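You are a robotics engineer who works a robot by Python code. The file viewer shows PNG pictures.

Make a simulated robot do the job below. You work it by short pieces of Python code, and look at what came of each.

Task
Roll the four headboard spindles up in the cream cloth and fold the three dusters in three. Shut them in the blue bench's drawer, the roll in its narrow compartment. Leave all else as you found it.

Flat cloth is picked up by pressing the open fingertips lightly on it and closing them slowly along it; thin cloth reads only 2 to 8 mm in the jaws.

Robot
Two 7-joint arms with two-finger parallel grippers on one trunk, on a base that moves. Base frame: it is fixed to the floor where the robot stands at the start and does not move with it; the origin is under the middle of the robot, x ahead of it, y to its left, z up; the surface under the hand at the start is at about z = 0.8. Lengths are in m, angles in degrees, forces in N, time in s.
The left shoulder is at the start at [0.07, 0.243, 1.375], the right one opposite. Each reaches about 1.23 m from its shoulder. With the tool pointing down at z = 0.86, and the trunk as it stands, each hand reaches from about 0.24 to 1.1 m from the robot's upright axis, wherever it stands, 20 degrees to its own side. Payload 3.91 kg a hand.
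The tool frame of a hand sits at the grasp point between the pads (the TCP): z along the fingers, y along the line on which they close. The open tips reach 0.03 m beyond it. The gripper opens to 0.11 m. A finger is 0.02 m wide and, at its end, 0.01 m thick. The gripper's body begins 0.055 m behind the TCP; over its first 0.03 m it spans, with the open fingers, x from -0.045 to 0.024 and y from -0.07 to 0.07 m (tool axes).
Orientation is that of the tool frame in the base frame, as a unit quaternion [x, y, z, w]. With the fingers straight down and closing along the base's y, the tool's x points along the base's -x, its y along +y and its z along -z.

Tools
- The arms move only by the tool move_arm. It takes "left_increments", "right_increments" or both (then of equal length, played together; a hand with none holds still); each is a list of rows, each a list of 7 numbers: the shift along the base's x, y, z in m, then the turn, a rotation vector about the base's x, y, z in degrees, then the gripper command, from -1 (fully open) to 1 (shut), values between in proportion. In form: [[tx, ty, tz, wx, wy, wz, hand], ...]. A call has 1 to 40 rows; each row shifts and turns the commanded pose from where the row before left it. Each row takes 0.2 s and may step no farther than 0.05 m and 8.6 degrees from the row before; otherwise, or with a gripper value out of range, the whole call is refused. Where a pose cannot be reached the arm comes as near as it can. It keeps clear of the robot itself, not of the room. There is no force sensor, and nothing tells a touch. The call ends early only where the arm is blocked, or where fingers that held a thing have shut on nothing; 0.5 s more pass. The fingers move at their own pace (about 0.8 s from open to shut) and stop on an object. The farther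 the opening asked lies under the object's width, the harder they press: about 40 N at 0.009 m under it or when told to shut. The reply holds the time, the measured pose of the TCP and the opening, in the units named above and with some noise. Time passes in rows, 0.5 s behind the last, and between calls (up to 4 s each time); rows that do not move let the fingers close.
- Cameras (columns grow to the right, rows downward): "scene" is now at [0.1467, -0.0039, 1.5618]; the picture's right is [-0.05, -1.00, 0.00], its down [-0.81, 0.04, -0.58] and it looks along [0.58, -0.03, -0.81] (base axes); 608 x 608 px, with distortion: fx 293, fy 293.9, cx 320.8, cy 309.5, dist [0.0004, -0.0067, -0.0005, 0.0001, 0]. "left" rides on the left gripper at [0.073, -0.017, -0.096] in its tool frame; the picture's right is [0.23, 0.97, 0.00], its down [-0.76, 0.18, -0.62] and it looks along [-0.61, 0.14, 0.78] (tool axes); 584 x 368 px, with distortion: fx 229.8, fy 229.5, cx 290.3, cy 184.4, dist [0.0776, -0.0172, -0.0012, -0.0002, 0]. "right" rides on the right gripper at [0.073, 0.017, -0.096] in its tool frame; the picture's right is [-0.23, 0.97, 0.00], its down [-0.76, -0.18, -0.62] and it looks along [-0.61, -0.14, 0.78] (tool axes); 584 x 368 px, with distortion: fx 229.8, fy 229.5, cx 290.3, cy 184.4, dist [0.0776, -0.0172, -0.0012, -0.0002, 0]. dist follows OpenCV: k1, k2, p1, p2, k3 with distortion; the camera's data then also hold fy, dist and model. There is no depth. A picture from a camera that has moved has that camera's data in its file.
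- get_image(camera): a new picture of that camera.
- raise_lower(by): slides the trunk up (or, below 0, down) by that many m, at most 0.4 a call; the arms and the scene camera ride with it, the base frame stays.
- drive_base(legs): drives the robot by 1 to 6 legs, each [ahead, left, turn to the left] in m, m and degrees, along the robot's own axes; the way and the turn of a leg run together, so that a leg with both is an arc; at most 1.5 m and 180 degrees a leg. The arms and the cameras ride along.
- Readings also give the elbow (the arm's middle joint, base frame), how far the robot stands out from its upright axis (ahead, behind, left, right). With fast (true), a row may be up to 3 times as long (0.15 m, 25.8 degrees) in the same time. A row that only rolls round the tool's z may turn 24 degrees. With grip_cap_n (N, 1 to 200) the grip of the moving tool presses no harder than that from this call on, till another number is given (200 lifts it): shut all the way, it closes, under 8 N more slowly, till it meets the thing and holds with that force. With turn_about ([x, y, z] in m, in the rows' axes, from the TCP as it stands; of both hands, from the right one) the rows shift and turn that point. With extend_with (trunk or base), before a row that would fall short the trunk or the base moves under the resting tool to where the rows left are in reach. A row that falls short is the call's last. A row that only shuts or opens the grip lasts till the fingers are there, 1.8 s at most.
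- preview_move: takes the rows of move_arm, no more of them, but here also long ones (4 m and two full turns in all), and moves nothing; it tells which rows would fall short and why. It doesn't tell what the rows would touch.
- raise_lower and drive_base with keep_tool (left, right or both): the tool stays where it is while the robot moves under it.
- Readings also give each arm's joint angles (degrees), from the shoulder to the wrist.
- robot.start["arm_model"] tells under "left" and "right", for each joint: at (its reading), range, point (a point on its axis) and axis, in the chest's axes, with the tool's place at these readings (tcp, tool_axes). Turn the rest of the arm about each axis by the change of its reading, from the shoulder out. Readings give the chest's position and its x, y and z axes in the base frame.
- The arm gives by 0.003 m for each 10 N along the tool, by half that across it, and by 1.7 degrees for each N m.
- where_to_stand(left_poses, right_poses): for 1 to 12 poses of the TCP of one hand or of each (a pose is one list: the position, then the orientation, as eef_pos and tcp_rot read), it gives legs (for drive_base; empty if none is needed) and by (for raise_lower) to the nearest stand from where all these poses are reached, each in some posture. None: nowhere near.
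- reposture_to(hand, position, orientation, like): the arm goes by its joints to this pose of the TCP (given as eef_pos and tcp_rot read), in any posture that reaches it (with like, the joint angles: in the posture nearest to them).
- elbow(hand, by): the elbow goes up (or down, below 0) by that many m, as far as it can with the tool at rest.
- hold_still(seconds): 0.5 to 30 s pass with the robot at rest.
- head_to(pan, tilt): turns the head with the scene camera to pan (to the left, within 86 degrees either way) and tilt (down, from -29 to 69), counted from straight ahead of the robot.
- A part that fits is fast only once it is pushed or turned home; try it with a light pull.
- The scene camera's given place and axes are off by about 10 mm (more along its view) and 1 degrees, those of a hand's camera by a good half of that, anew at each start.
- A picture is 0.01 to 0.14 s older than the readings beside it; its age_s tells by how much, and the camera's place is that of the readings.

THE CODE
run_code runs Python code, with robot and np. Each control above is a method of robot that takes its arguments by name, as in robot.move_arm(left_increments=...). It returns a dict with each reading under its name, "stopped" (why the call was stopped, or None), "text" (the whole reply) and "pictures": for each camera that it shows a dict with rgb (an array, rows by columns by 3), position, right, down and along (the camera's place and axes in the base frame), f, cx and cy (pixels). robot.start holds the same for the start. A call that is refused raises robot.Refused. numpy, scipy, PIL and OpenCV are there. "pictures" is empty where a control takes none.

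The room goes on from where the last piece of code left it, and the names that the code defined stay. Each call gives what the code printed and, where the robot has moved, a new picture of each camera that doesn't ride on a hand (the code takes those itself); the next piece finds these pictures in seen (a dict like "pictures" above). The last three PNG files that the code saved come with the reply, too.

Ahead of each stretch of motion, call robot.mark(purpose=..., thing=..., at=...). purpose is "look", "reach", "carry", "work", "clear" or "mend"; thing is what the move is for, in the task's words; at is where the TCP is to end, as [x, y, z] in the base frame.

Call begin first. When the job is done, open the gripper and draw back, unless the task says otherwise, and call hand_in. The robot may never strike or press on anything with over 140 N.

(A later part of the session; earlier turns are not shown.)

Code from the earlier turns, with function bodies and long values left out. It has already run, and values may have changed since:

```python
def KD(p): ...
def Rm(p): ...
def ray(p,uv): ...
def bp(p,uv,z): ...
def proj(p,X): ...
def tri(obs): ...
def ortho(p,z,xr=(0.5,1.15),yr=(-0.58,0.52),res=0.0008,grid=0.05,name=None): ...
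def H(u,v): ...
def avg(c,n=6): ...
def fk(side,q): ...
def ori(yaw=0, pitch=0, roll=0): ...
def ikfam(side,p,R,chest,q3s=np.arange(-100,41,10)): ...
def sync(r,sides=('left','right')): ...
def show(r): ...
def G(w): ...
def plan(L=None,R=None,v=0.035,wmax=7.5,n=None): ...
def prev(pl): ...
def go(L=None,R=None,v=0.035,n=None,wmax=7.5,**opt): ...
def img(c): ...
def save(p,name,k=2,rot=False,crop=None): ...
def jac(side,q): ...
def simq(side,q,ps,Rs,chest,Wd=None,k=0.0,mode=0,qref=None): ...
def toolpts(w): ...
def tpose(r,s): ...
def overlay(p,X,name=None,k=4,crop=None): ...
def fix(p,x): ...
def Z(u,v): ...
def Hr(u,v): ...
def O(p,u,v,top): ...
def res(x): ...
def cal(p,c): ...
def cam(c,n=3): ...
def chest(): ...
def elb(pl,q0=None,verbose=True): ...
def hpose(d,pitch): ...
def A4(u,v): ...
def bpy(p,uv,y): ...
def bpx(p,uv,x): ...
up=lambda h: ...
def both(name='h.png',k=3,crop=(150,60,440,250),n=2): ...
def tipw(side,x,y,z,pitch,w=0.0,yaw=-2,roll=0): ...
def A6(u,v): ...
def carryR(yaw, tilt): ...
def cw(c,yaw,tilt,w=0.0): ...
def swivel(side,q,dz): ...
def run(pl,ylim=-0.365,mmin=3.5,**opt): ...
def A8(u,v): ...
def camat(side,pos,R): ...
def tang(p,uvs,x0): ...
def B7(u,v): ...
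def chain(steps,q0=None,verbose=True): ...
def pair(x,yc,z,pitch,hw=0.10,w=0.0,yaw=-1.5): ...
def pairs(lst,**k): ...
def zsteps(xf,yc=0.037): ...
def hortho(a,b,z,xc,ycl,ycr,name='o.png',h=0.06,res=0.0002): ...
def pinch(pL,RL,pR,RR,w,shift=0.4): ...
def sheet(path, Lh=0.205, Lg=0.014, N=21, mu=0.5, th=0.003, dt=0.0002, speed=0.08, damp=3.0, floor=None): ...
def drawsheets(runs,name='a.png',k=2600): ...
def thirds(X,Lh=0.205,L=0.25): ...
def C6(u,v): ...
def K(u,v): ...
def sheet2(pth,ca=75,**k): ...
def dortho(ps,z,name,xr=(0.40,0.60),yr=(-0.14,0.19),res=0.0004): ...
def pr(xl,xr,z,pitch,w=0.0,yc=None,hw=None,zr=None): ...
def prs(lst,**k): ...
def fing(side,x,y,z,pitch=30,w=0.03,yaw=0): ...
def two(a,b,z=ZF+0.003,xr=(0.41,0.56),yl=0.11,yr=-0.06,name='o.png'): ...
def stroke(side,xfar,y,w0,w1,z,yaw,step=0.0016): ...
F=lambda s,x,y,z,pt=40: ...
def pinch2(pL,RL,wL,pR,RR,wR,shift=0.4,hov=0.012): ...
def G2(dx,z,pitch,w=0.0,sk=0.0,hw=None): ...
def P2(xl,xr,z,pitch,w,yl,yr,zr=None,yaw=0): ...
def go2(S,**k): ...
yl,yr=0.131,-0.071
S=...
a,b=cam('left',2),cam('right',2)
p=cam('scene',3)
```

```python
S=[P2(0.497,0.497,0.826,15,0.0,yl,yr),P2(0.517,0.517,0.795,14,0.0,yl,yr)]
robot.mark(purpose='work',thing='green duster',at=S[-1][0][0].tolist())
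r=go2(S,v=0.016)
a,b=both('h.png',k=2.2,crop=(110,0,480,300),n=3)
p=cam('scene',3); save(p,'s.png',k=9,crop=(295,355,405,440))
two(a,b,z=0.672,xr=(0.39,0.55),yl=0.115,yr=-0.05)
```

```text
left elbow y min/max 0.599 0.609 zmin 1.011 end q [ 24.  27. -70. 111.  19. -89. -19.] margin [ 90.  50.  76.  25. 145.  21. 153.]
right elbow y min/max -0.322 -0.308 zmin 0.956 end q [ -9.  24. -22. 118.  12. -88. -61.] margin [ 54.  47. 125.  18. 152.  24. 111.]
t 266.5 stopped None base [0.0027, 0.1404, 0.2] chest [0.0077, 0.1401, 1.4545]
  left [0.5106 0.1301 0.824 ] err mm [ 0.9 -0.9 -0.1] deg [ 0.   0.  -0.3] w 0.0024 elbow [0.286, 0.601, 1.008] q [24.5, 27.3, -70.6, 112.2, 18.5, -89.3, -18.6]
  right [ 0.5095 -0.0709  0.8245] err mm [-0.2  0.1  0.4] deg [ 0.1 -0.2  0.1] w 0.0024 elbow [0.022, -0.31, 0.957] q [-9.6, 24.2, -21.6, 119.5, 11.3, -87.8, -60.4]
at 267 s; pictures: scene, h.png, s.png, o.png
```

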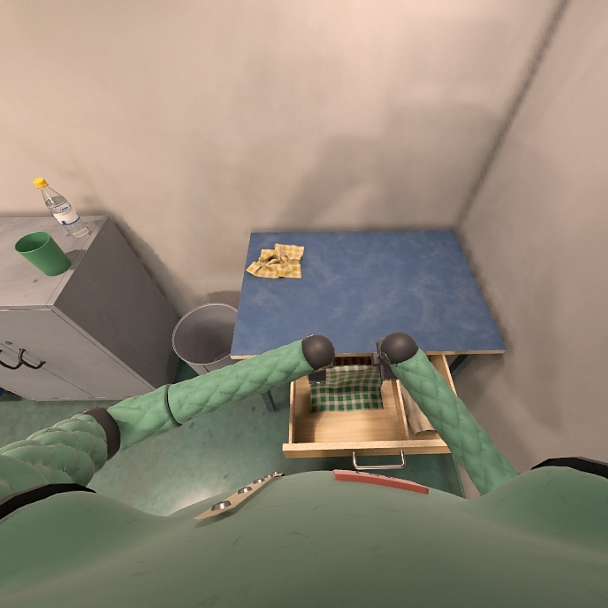

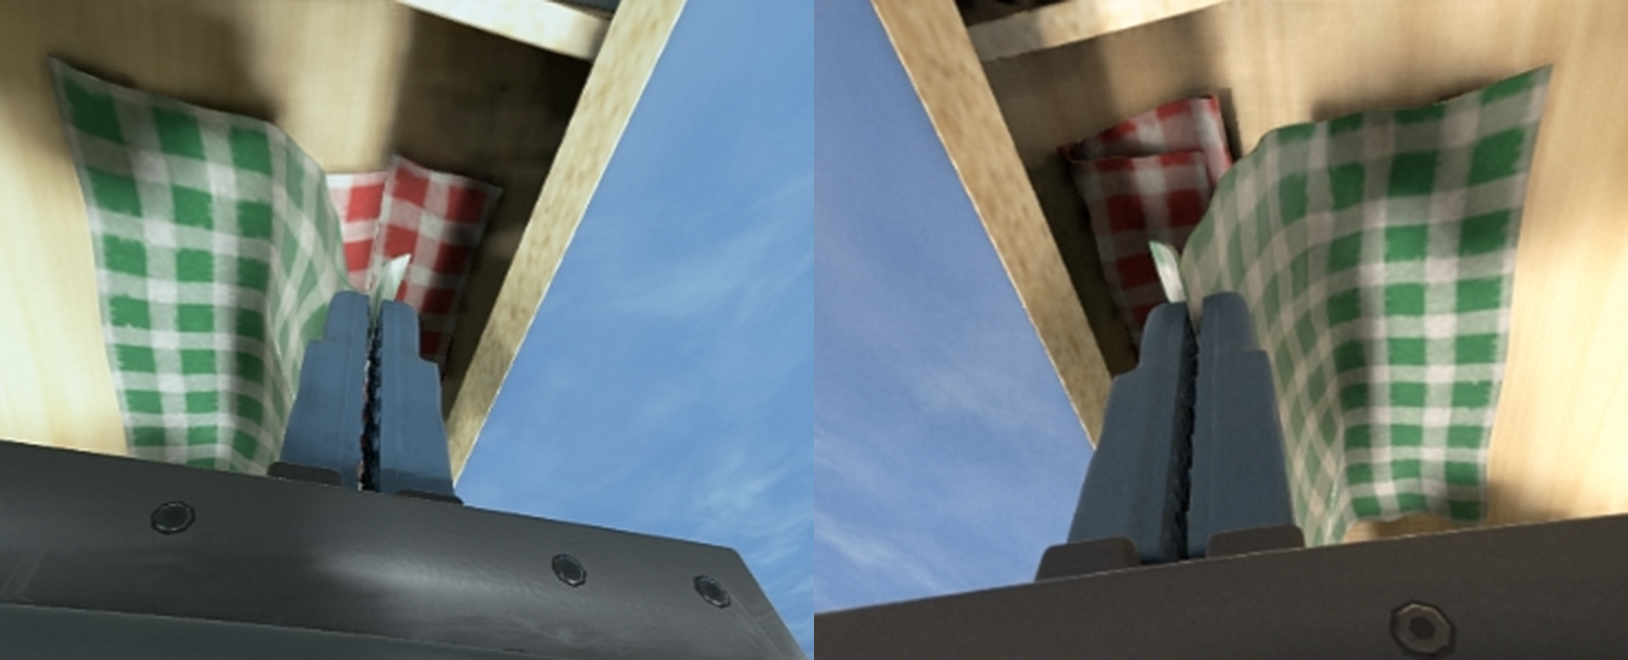

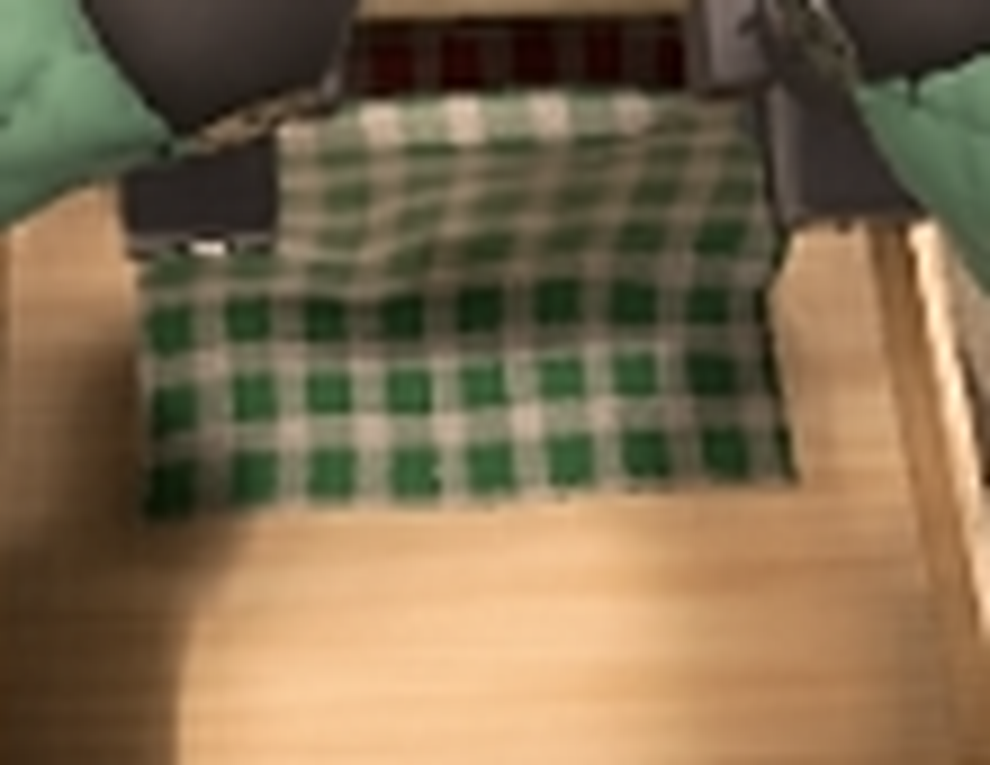

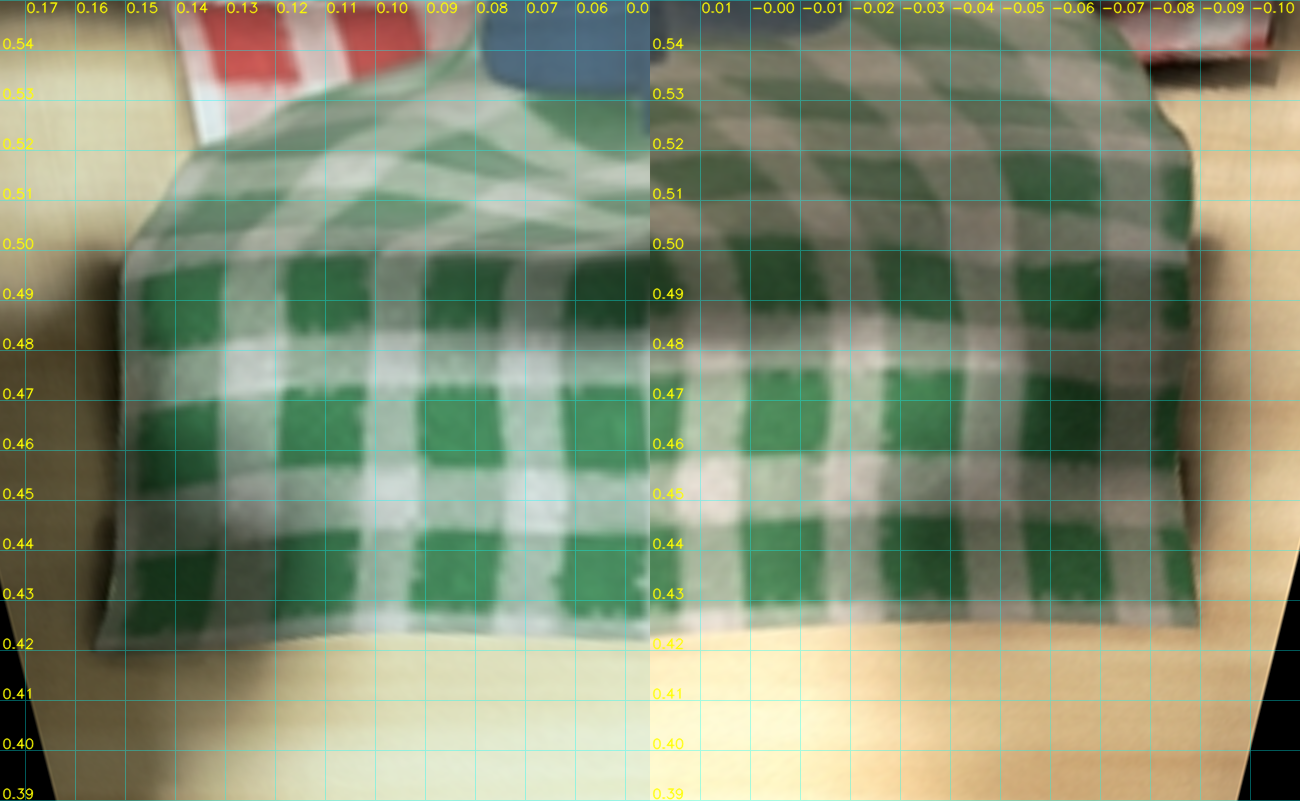

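```python
S=[P2(0.505,0.504,0.786,13,0.0,yl,yr),P2(0.480,0.480,0.763,11,0.0,yl,yr),P2(0.451,0.452,0.736,9,0.0,yl,yr),P2(0.428,0.430,0.714,6,0.0,yl,yr)]
robot.mark(purpose='work',thing='green duster',at=S[-1][0][0].tolist())
r=go2(S,v=0.018)
a,b=both('h.png',k=2.2,crop=(130,0,480,300),n=3)
p=cam('scene',3); save(p,'s.png',k=9,crop=(295,355,405,440))
two(a,b,z=0.675,xr=(0.39,0.55),yl=0.115,yr=-0.05)
```

```text
left elbow y min/max 0.599 0.600 zmin 0.989 end q [ 18.  27. -73. 108.  20. -86. -18.] margin [ 84.  50.  74.  33. 144.  26. 153.]
right elbow y min/max -0.311 -0.309 zmin 0.957 end q [-16.  24. -23. 115.  12. -85. -60.] margin [ 50.  47. 124.  26. 152.  27. 111.]
t 269.0 stopped None base [0.0028, 0.1404, 0.2] chest [0.0056, 0.1403, 1.4552]
  left [0.4254 0.1309 0.7442] err mm [ 0.5 -0.1  0.4] deg [-0.1  0.1 -0.2] w 0.0024 elbow [0.239, 0.602, 0.989] q [18.8, 27.5, -73.7, 108.7, 19.8, -85.7, -17.2]
  right [ 0.4266 -0.0706  0.7442] err mm [-0.3  0.4  0.4] deg [-0.   0.   0.1] w 0.0024 elbow [-0.035, -0.31, 0.967] q [-16.2, 24.2, -22.8, 115.6, 11.6, -85.1, -60.3]
at 269 s; pictures: scene, h.png, s.png, o.png
```

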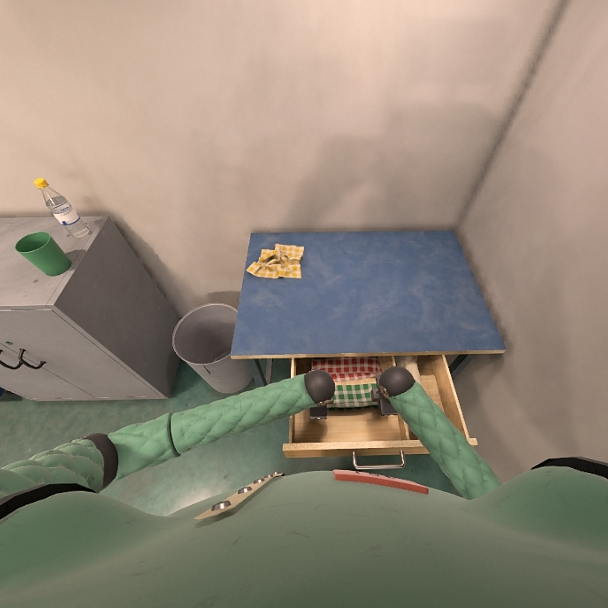

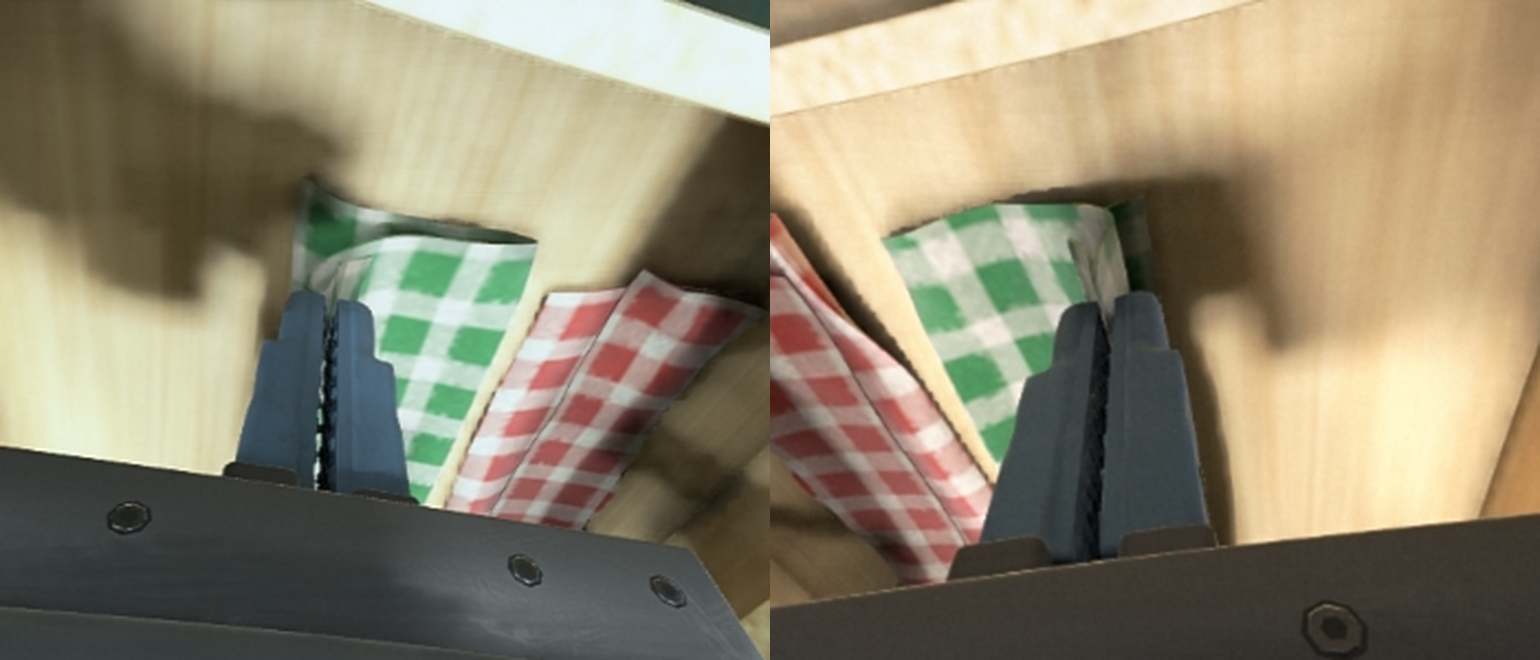

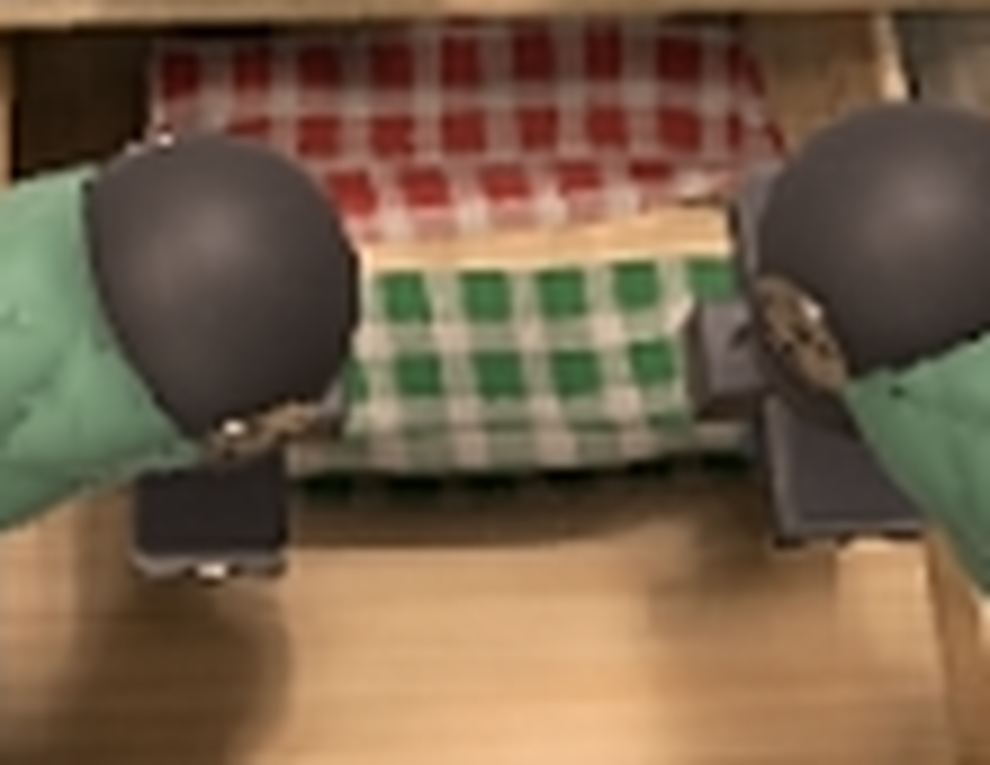

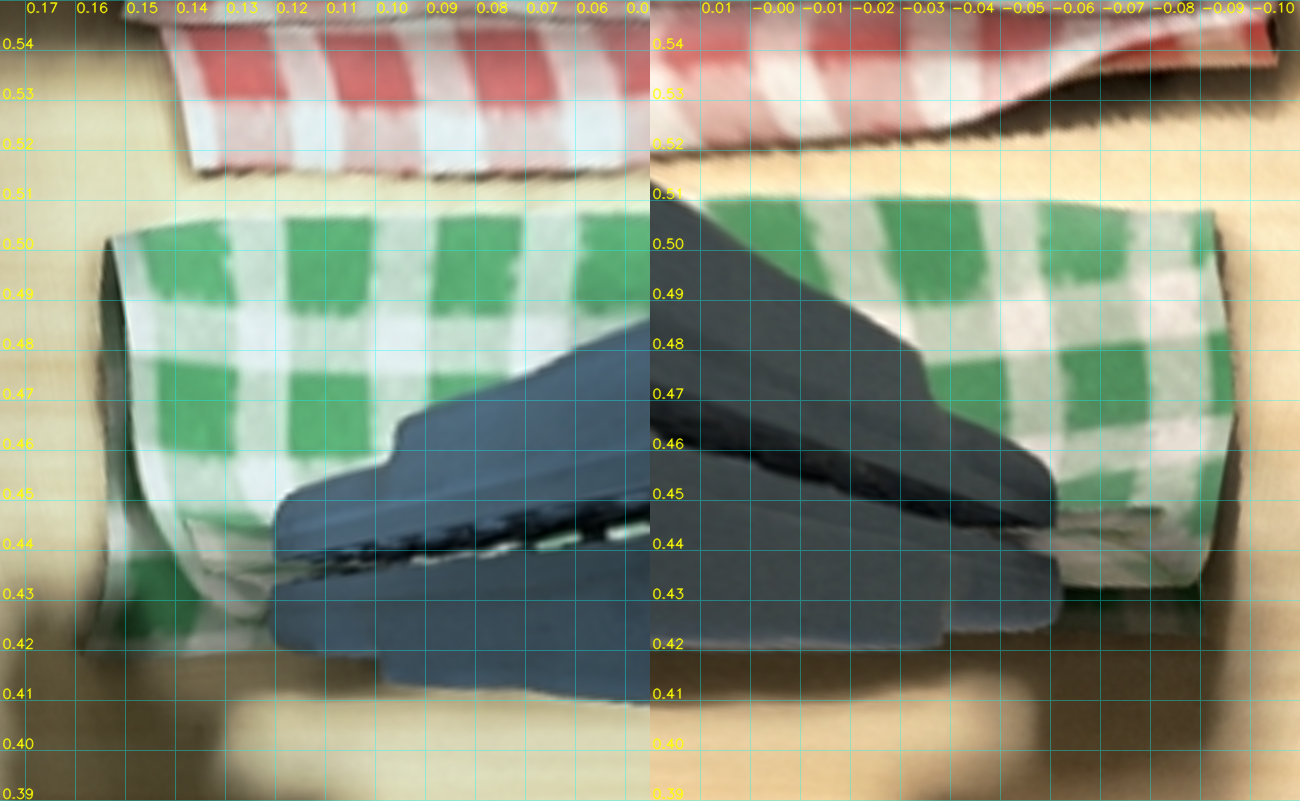

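```python
S=[P2(0.430,0.432,0.698,4,0.0,yl,yr),P2(0.443,0.445,0.684,2,0.0,yl,yr),P2(0.454,0.457,0.677,0.3,0.0,yl,yr)]
robot.mark(purpose='work',thing='green duster',at=S[-1][0][0].tolist())
r=go2(S,v=0.010)
a,b=both('h.png',k=3,crop=(170,40,440,250),n=3)
p=cam('scene',3); save(p,'s.png',k=9,crop=(295,355,405,440))
two(a,b,z=0.675,xr=(0.39,0.55),yl=0.115,yr=-0.05)
```

```text
left elbow y min/max 0.581 0.597 zmin 0.989 end q [ 20.  25. -72. 100.  27. -83. -22.] margin [ 85.  48.  74.  38. 137.  30. 150.]
right elbow y min/max -0.305 -0.290 zmin 0.951 end q [-10.  22. -23. 106.  15. -88. -63.] margin [ 51.  45. 124.  31. 149.  27. 109.]
t 271.0 stopped None base [0.0027, 0.1404, 0.2] chest [0.0072, 0.1404, 1.455]
  left [0.4549 0.1304 0.707 ] err mm [ 1.1 -0.6  0. ] deg [-0.   0.1 -0. ] w 0.0024 elbow [0.254, 0.583, 0.987] q [20.2, 25.3, -72.1, 101.0, 26.6, -83.6, -21.4]
  right [ 0.4577 -0.0697  0.7078] err mm [0.9 1.3 0.8] deg [-0.  -0.   0.2] w 0.0024 elbow [0.008, -0.295, 0.953] q [-10.9, 22.5, -23.6, 107.7, 15.2, -87.5, -62.1]
at 271 s; pictures: scene, h.png, s.png, o.png
```

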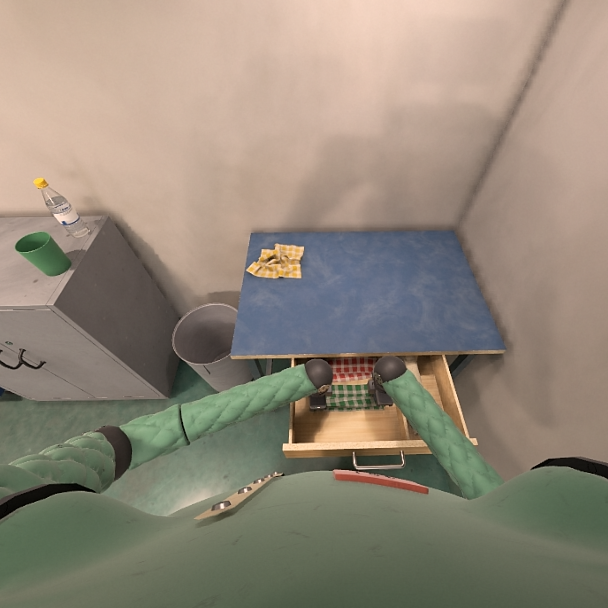

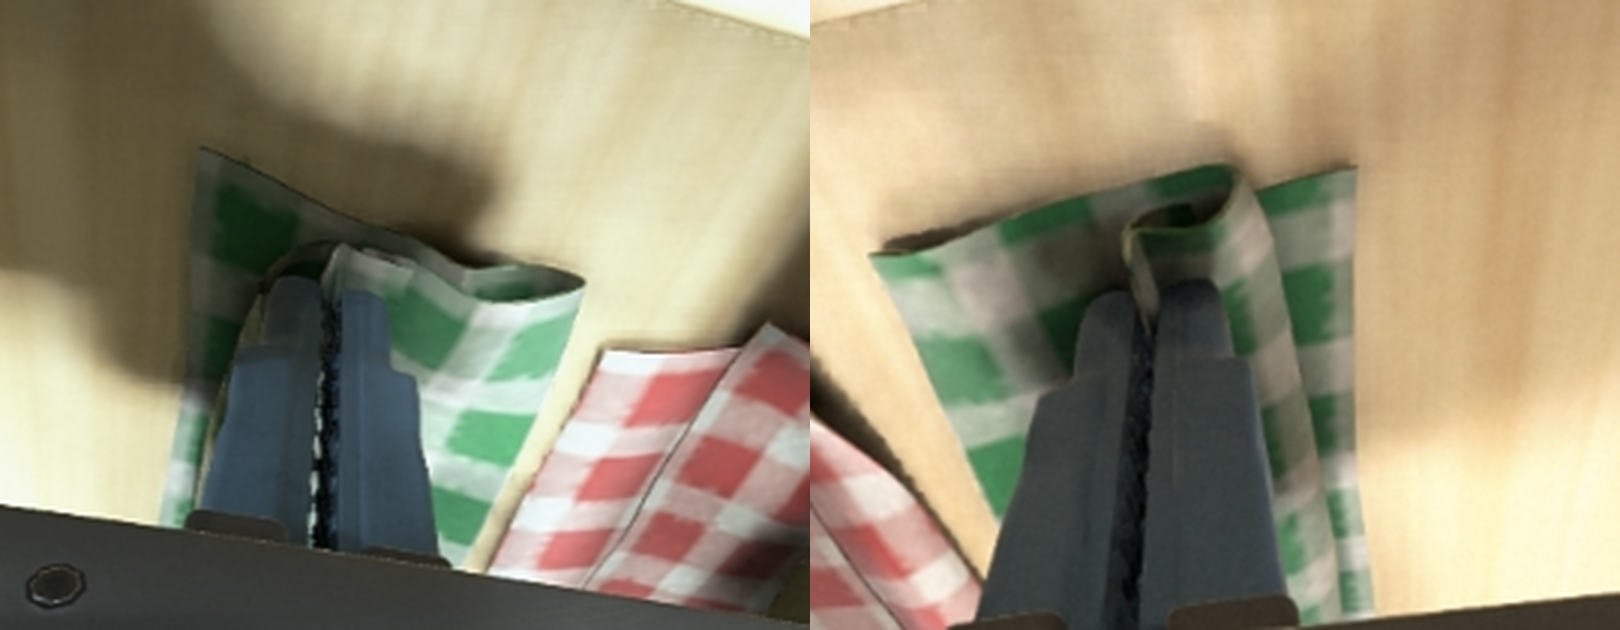

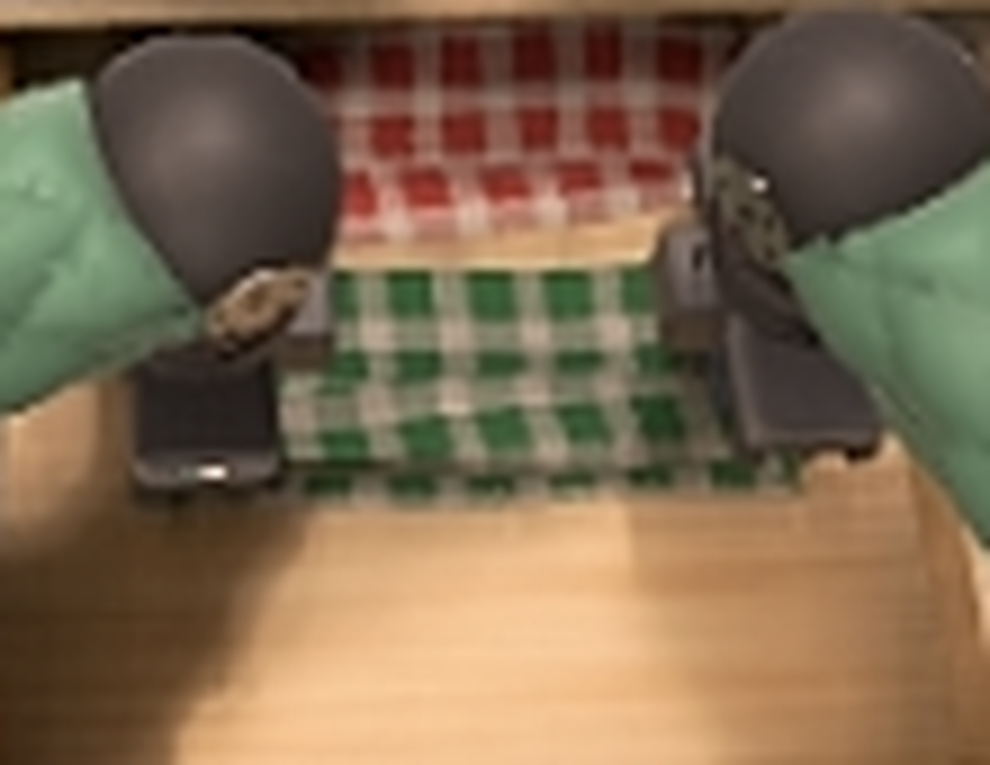

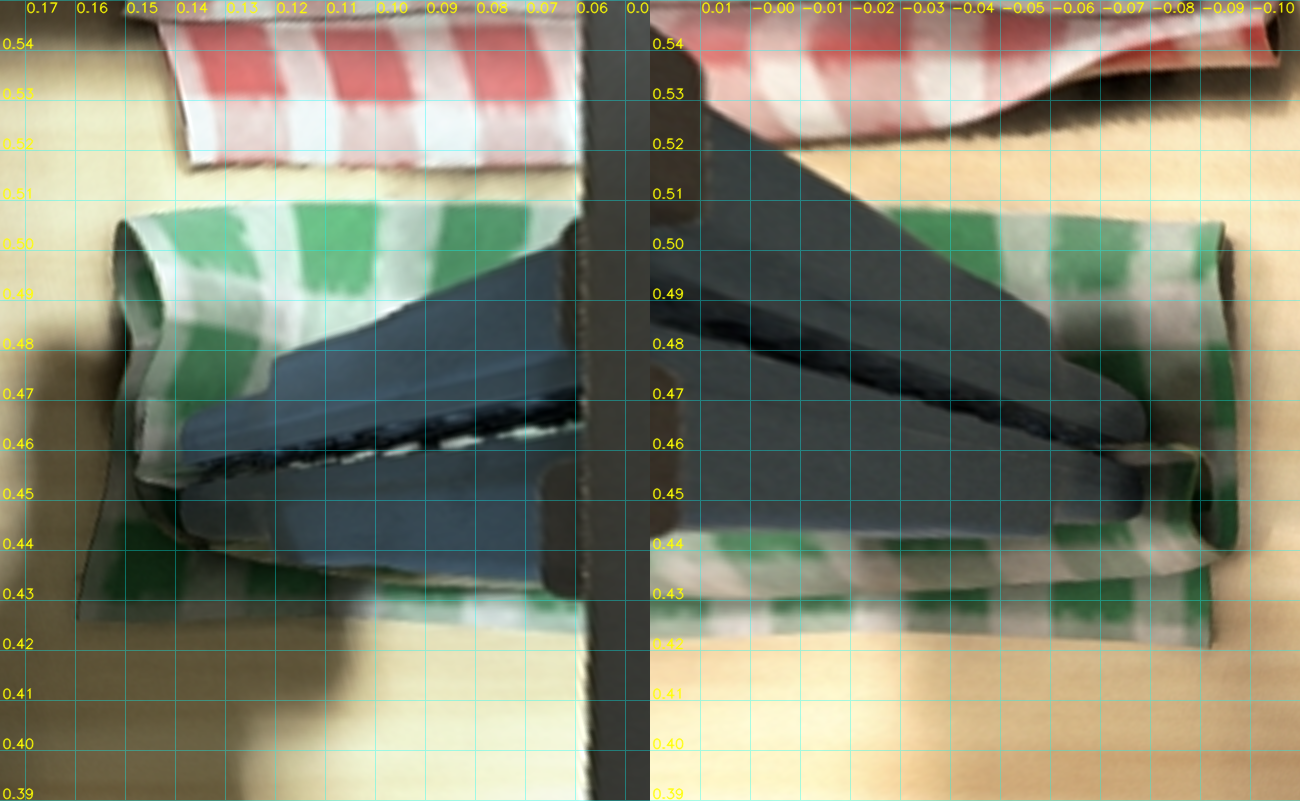

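```python
S=[P2(0.464,0.466,0.699,20,0.0,yl,yr),P2(0.456,0.458,0.686,20,0.0,yl,yr),P2(0.446,0.447,0.678,14,0.0,yl,yr)]
robot.mark(purpose='work',thing='green duster',at=S[-1][0][0].tolist())
r=go2(S,n=[3,2,2])
a,b=both('h.png',k=3,crop=(170,40,440,250),n=3)
p=cam('scene',3); save(p,'s.png',k=9,crop=(295,355,405,440))
two(a,b,z=0.675,xr=(0.39,0.55),yl=0.115,yr=-0.05)
```

```text
left elbow y min/max 0.589 0.599 zmin 0.986 end q [ 18.  27. -75. 104.  11. -79. -15.] margin [ 84.  49.  71.  38. 144.  33. 153.]
right elbow y min/max -0.307 -0.300 zmin 0.957 end q [-17.  24. -24. 111.   7. -74. -59.] margin [ 48.  46. 123.  32. 152.  33. 111.]
t 272.9 stopped None base [0.0027, 0.1404, 0.2] chest [0.0061, 0.1403, 1.4543]
  left [0.439  0.1306 0.7073] err mm [ 0.3 -0.4  0.2] deg [-0.3  0.  -0.1] w 0.0024 elbow [0.229, 0.598, 0.983] q [17.6, 27.0, -75.2, 105.0, 10.2, -79.3, -15.3]
  right [ 0.4401 -0.0702  0.7078] err mm [0.4 0.8 0.7] deg [-0.3 -0.2  0.1] w 0.0024 elbow [-0.045, -0.307, 0.967] q [-17.2, 23.9, -23.8, 111.7, 6.0, -73.4, -59.1]
at 273 s; pictures: scene, h.png, s.png, o.png
```

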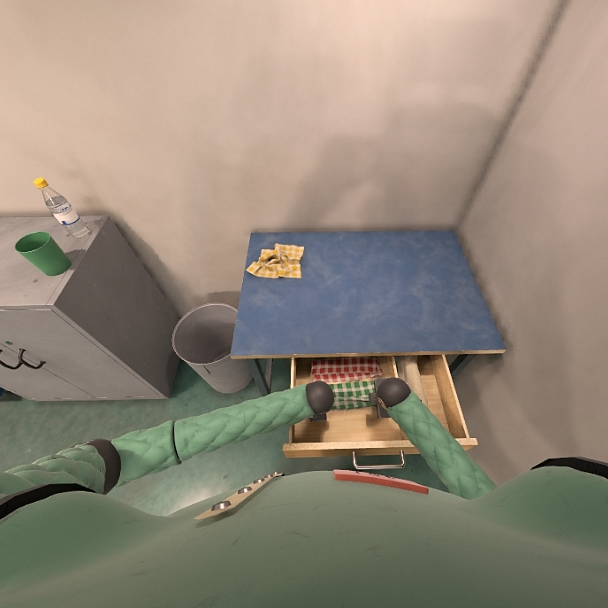

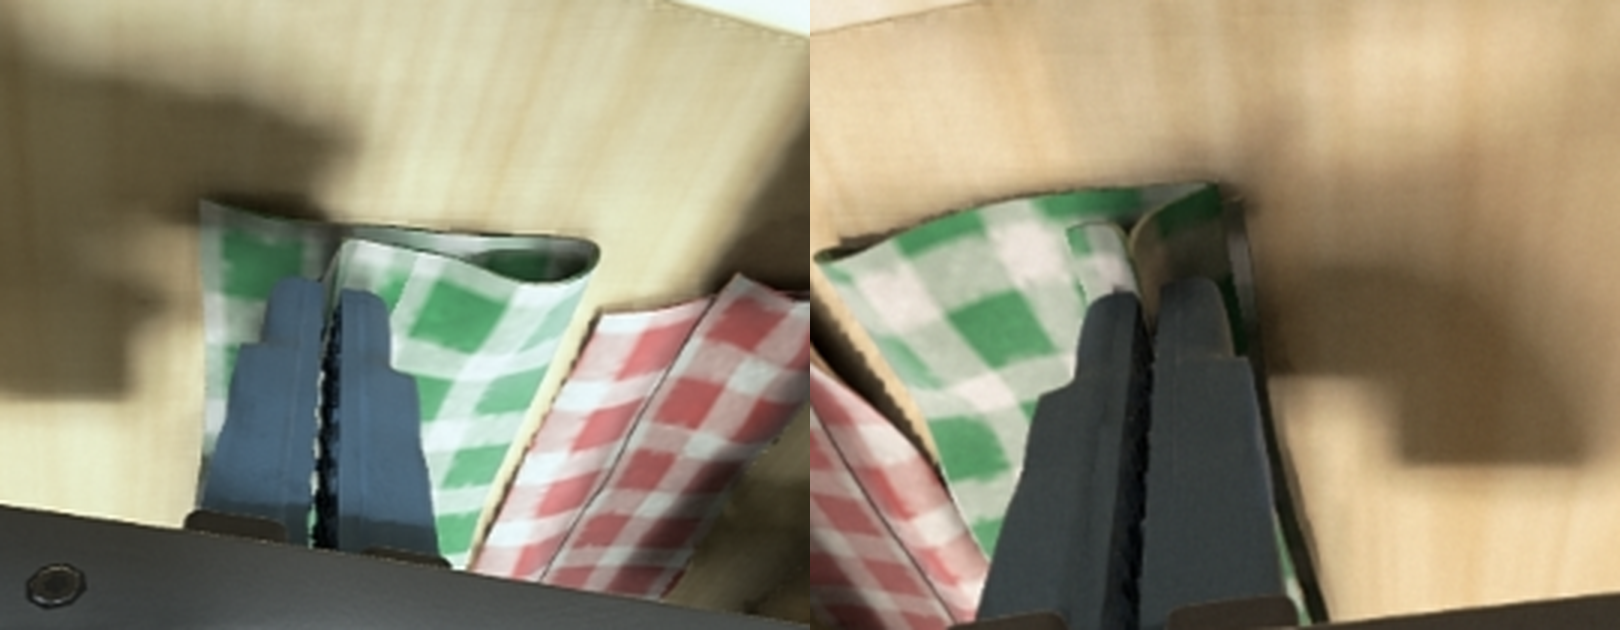

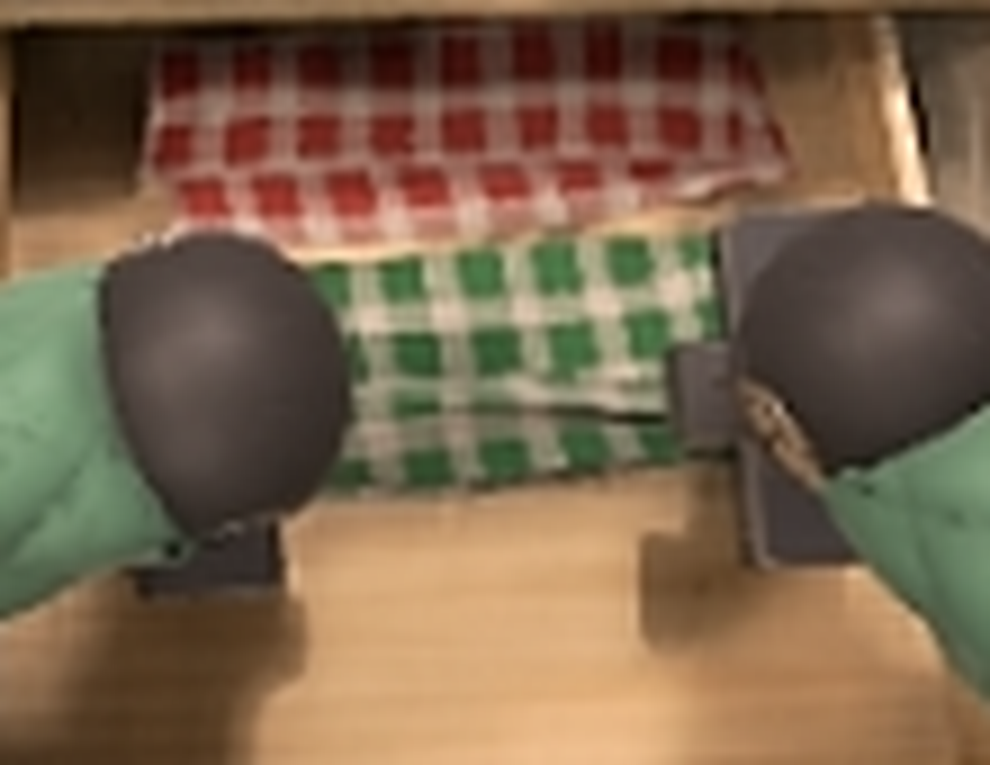

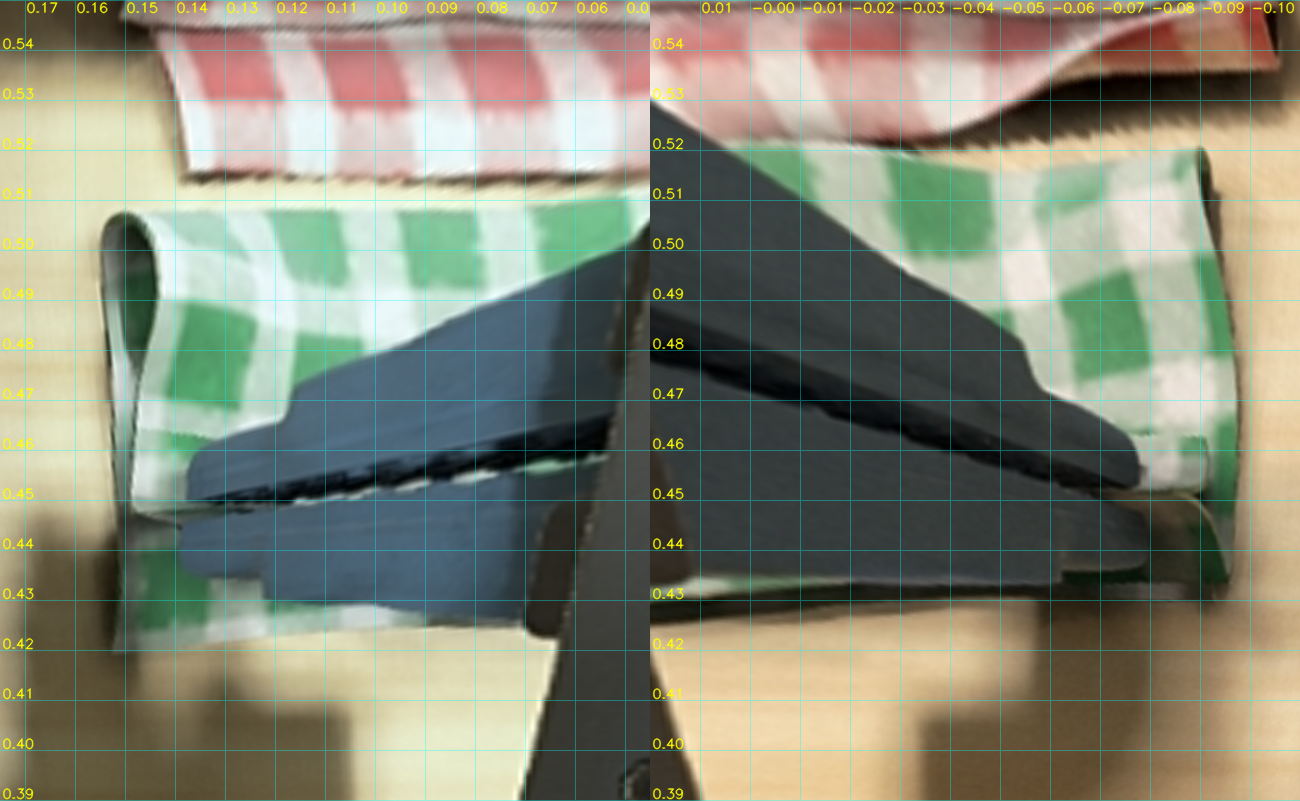

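```python
S=[P2(0.436,0.440,0.696,14,0.0,yl,yr),P2(0.416,0.424,0.712,14,0.0,yl,yr)]
robot.mark(purpose='work',thing='green duster',at=S[-1][0][0].tolist())
r=go2(S,n=[2,3])
a,b=both('h.png',k=3,crop=(170,40,440,250),n=3)
p=cam('scene',3); save(p,'s.png',k=9,crop=(295,355,405,440))
two(a,b,z=0.675,xr=(0.39,0.55),yl=0.115,yr=-0.05)
```

```text
left elbow y min/max 0.597 0.606 zmin 0.986 end q [ 17.  28. -76. 110.  10. -83. -14.] margin [ 83.  50.  71.  34. 153.  32. 157.]
right elbow y min/max -0.316 -0.308 zmin 0.966 end q [-19.  25. -23. 116.   7. -77. -59.] margin [ 47.  47. 123.  28. 157.  38. 113.]
t 274.5 stopped None base [0.0028, 0.1404, 0.2] chest [0.0053, 0.1403, 1.4546]
  left [0.4092 0.1306 0.7411] err mm [ 0.5 -0.4 -0. ] deg [-0.2  0.1 -0. ] w 0.0024 elbow [0.221, 0.609, 0.986] q [16.9, 28.4, -76.1, 110.8, 9.4, -83.4, -13.5]
  right [ 0.4166 -0.0703  0.7419] err mm [-0.1  0.7  0.8] deg [-0.1 -0.1  0.1] w 0.0024 elbow [-0.066, -0.315, 0.977] q [-19.9, 24.8, -22.9, 117.3, 5.8, -76.4, -58.6]
at 275 s; pictures: scene, h.png, s.png, o.png
```

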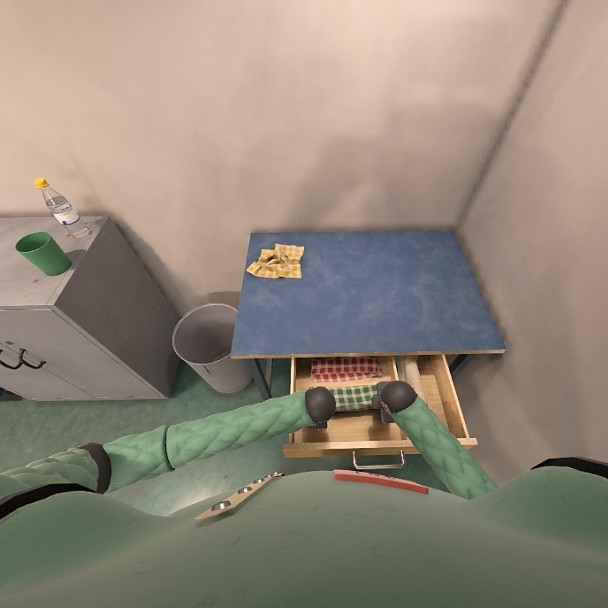

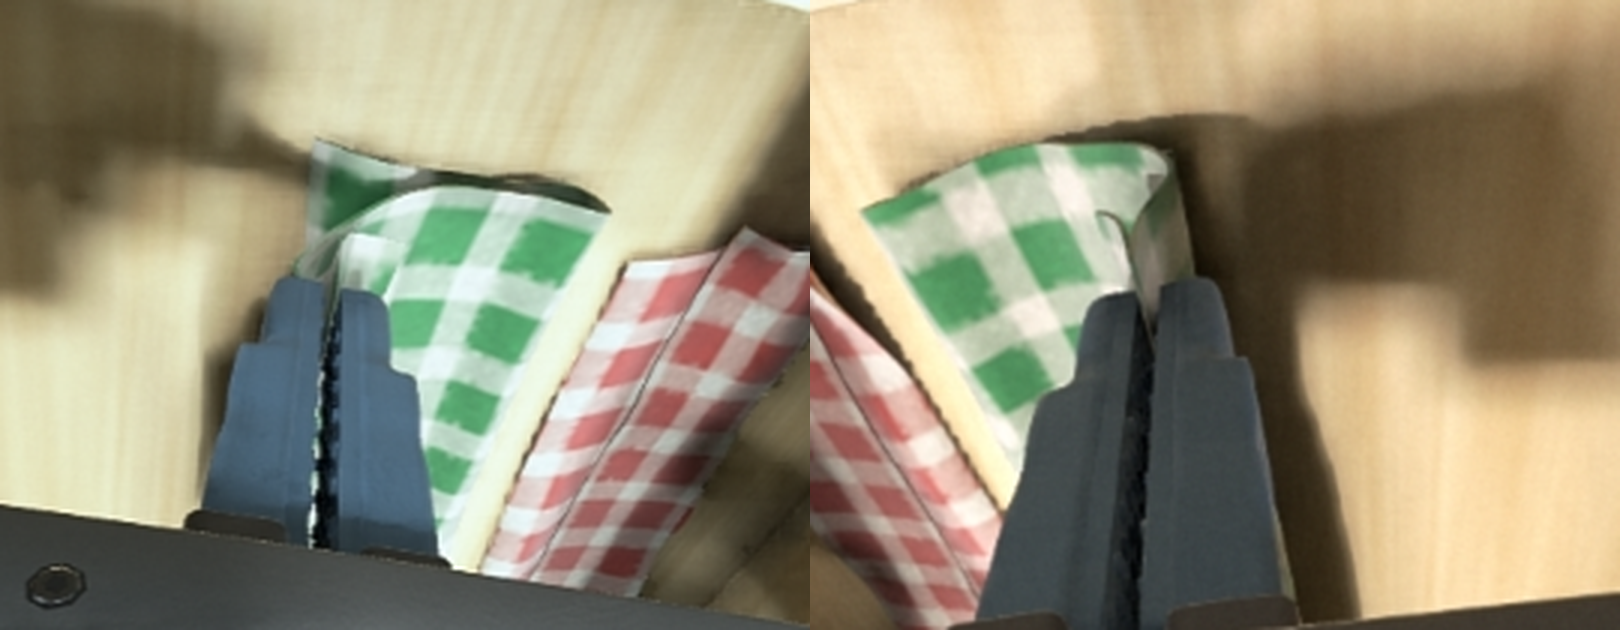

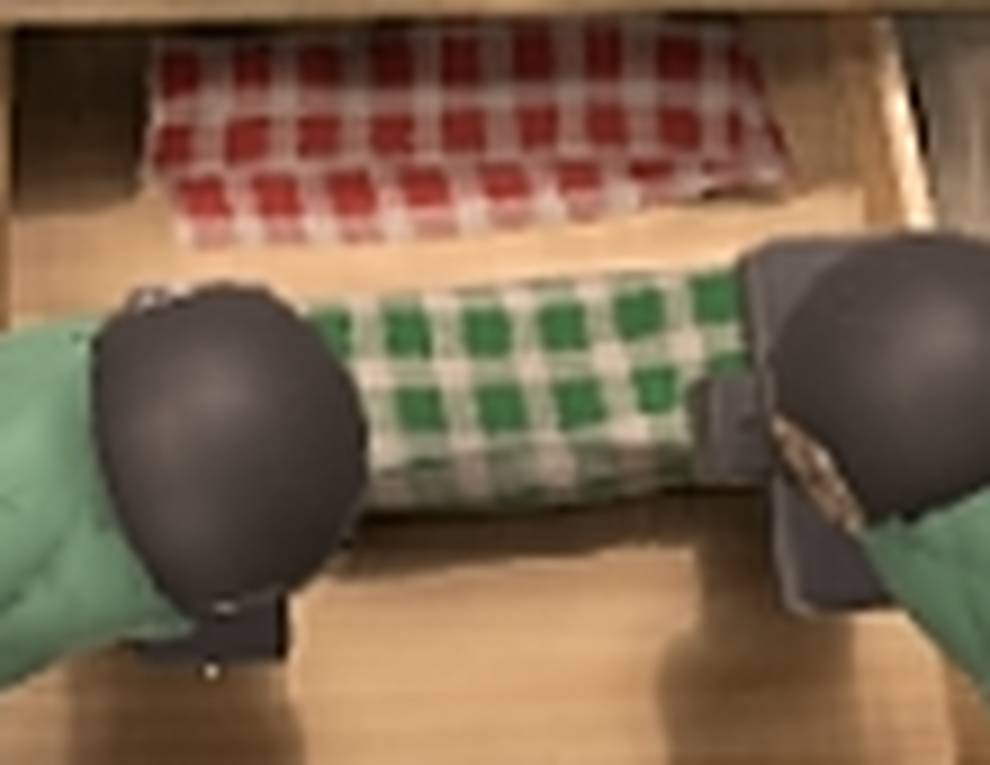

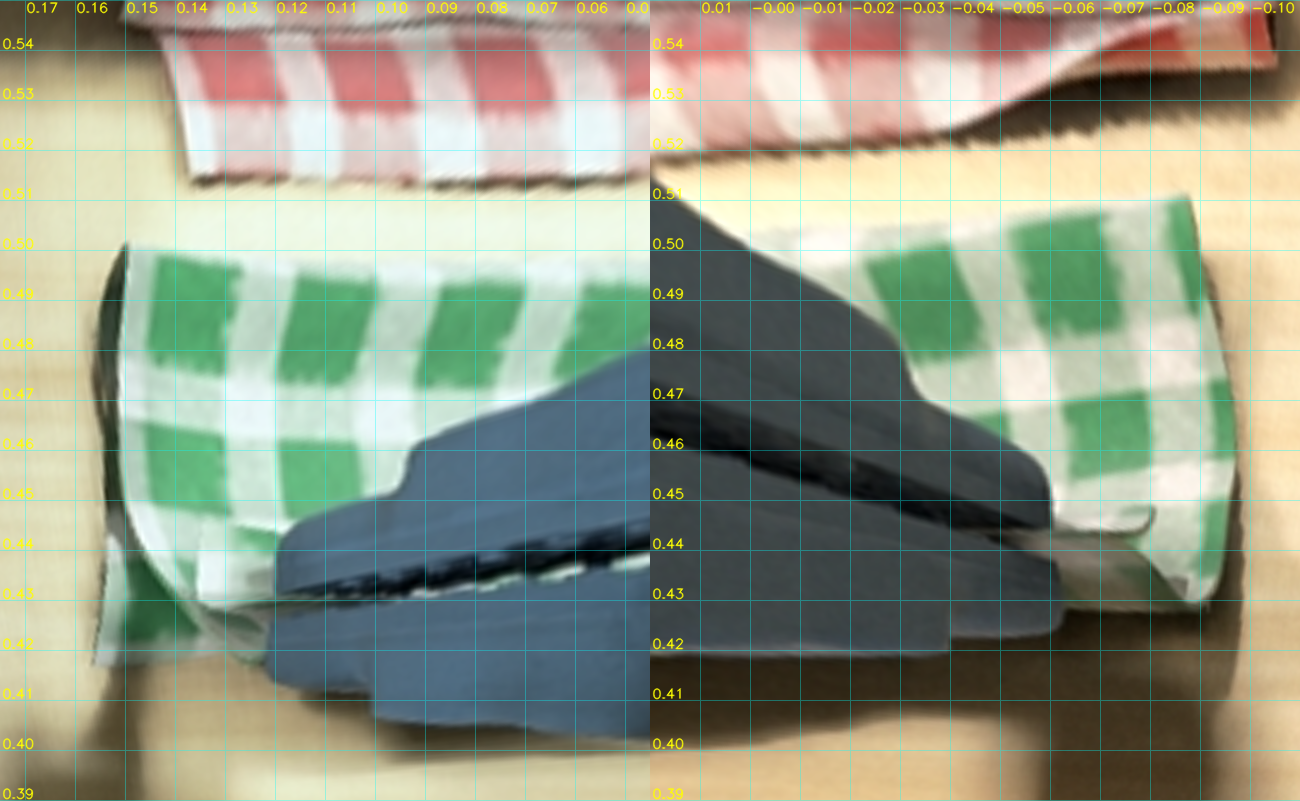

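```python
S=[P2(0.417,0.426,0.696,18,0.0,yl,yr),P2(0.432,0.441,0.688,22,0.0,yl,yr),P2(0.450,0.459,0.686,20,0.0,yl,yr),P2(0.446,0.455,0.677,9,0.0,yl,yr)]
robot.mark(purpose='work',thing='green duster',at=S[-1][0][0].tolist())
r=go2(S,n=[2,2,2,2])
a,b=both('h.png',k=3,crop=(170,40,440,250),n=3)
p=cam('scene',3); save(p,'s.png',k=9,crop=(295,355,405,440))
two(a,b,z=0.675,xr=(0.39,0.55),yl=0.115,yr=-0.05)
```

```text
left elbow y min/max 0.591 0.606 zmin 0.984 end q [ 19.  26. -75. 103.  17. -80. -17.] margin [ 82.  49.  69.  35. 147.  33. 155.]
right elbow y min/max -0.313 -0.299 zmin 0.958 end q [-14.  23. -24. 109.  10. -79. -61.] margin [ 45.  46. 123.  29. 154.  36. 111.]
t 276.6 stopped None base [0.0027, 0.1404, 0.2] chest [0.0072, 0.1402, 1.4549]
  left [0.4418 0.1307 0.7072] err mm [ 0.5 -0.3  0.6] deg [-0.2  0.1 -0.1] w 0.0024 elbow [0.238, 0.594, 0.985] q [18.6, 26.6, -74.4, 104.0, 16.4, -80.7, -17.3]
  right [ 0.4511 -0.07    0.7075] err mm [0.8 1.  0.9] deg [ 0.1 -0.   0.1] w 0.0024 elbow [-0.022, -0.302, 0.961] q [-14.5, 23.4, -23.6, 110.2, 10.1, -78.8, -60.6]
at 277 s; pictures: scene, h.png, s.png, o.png
```

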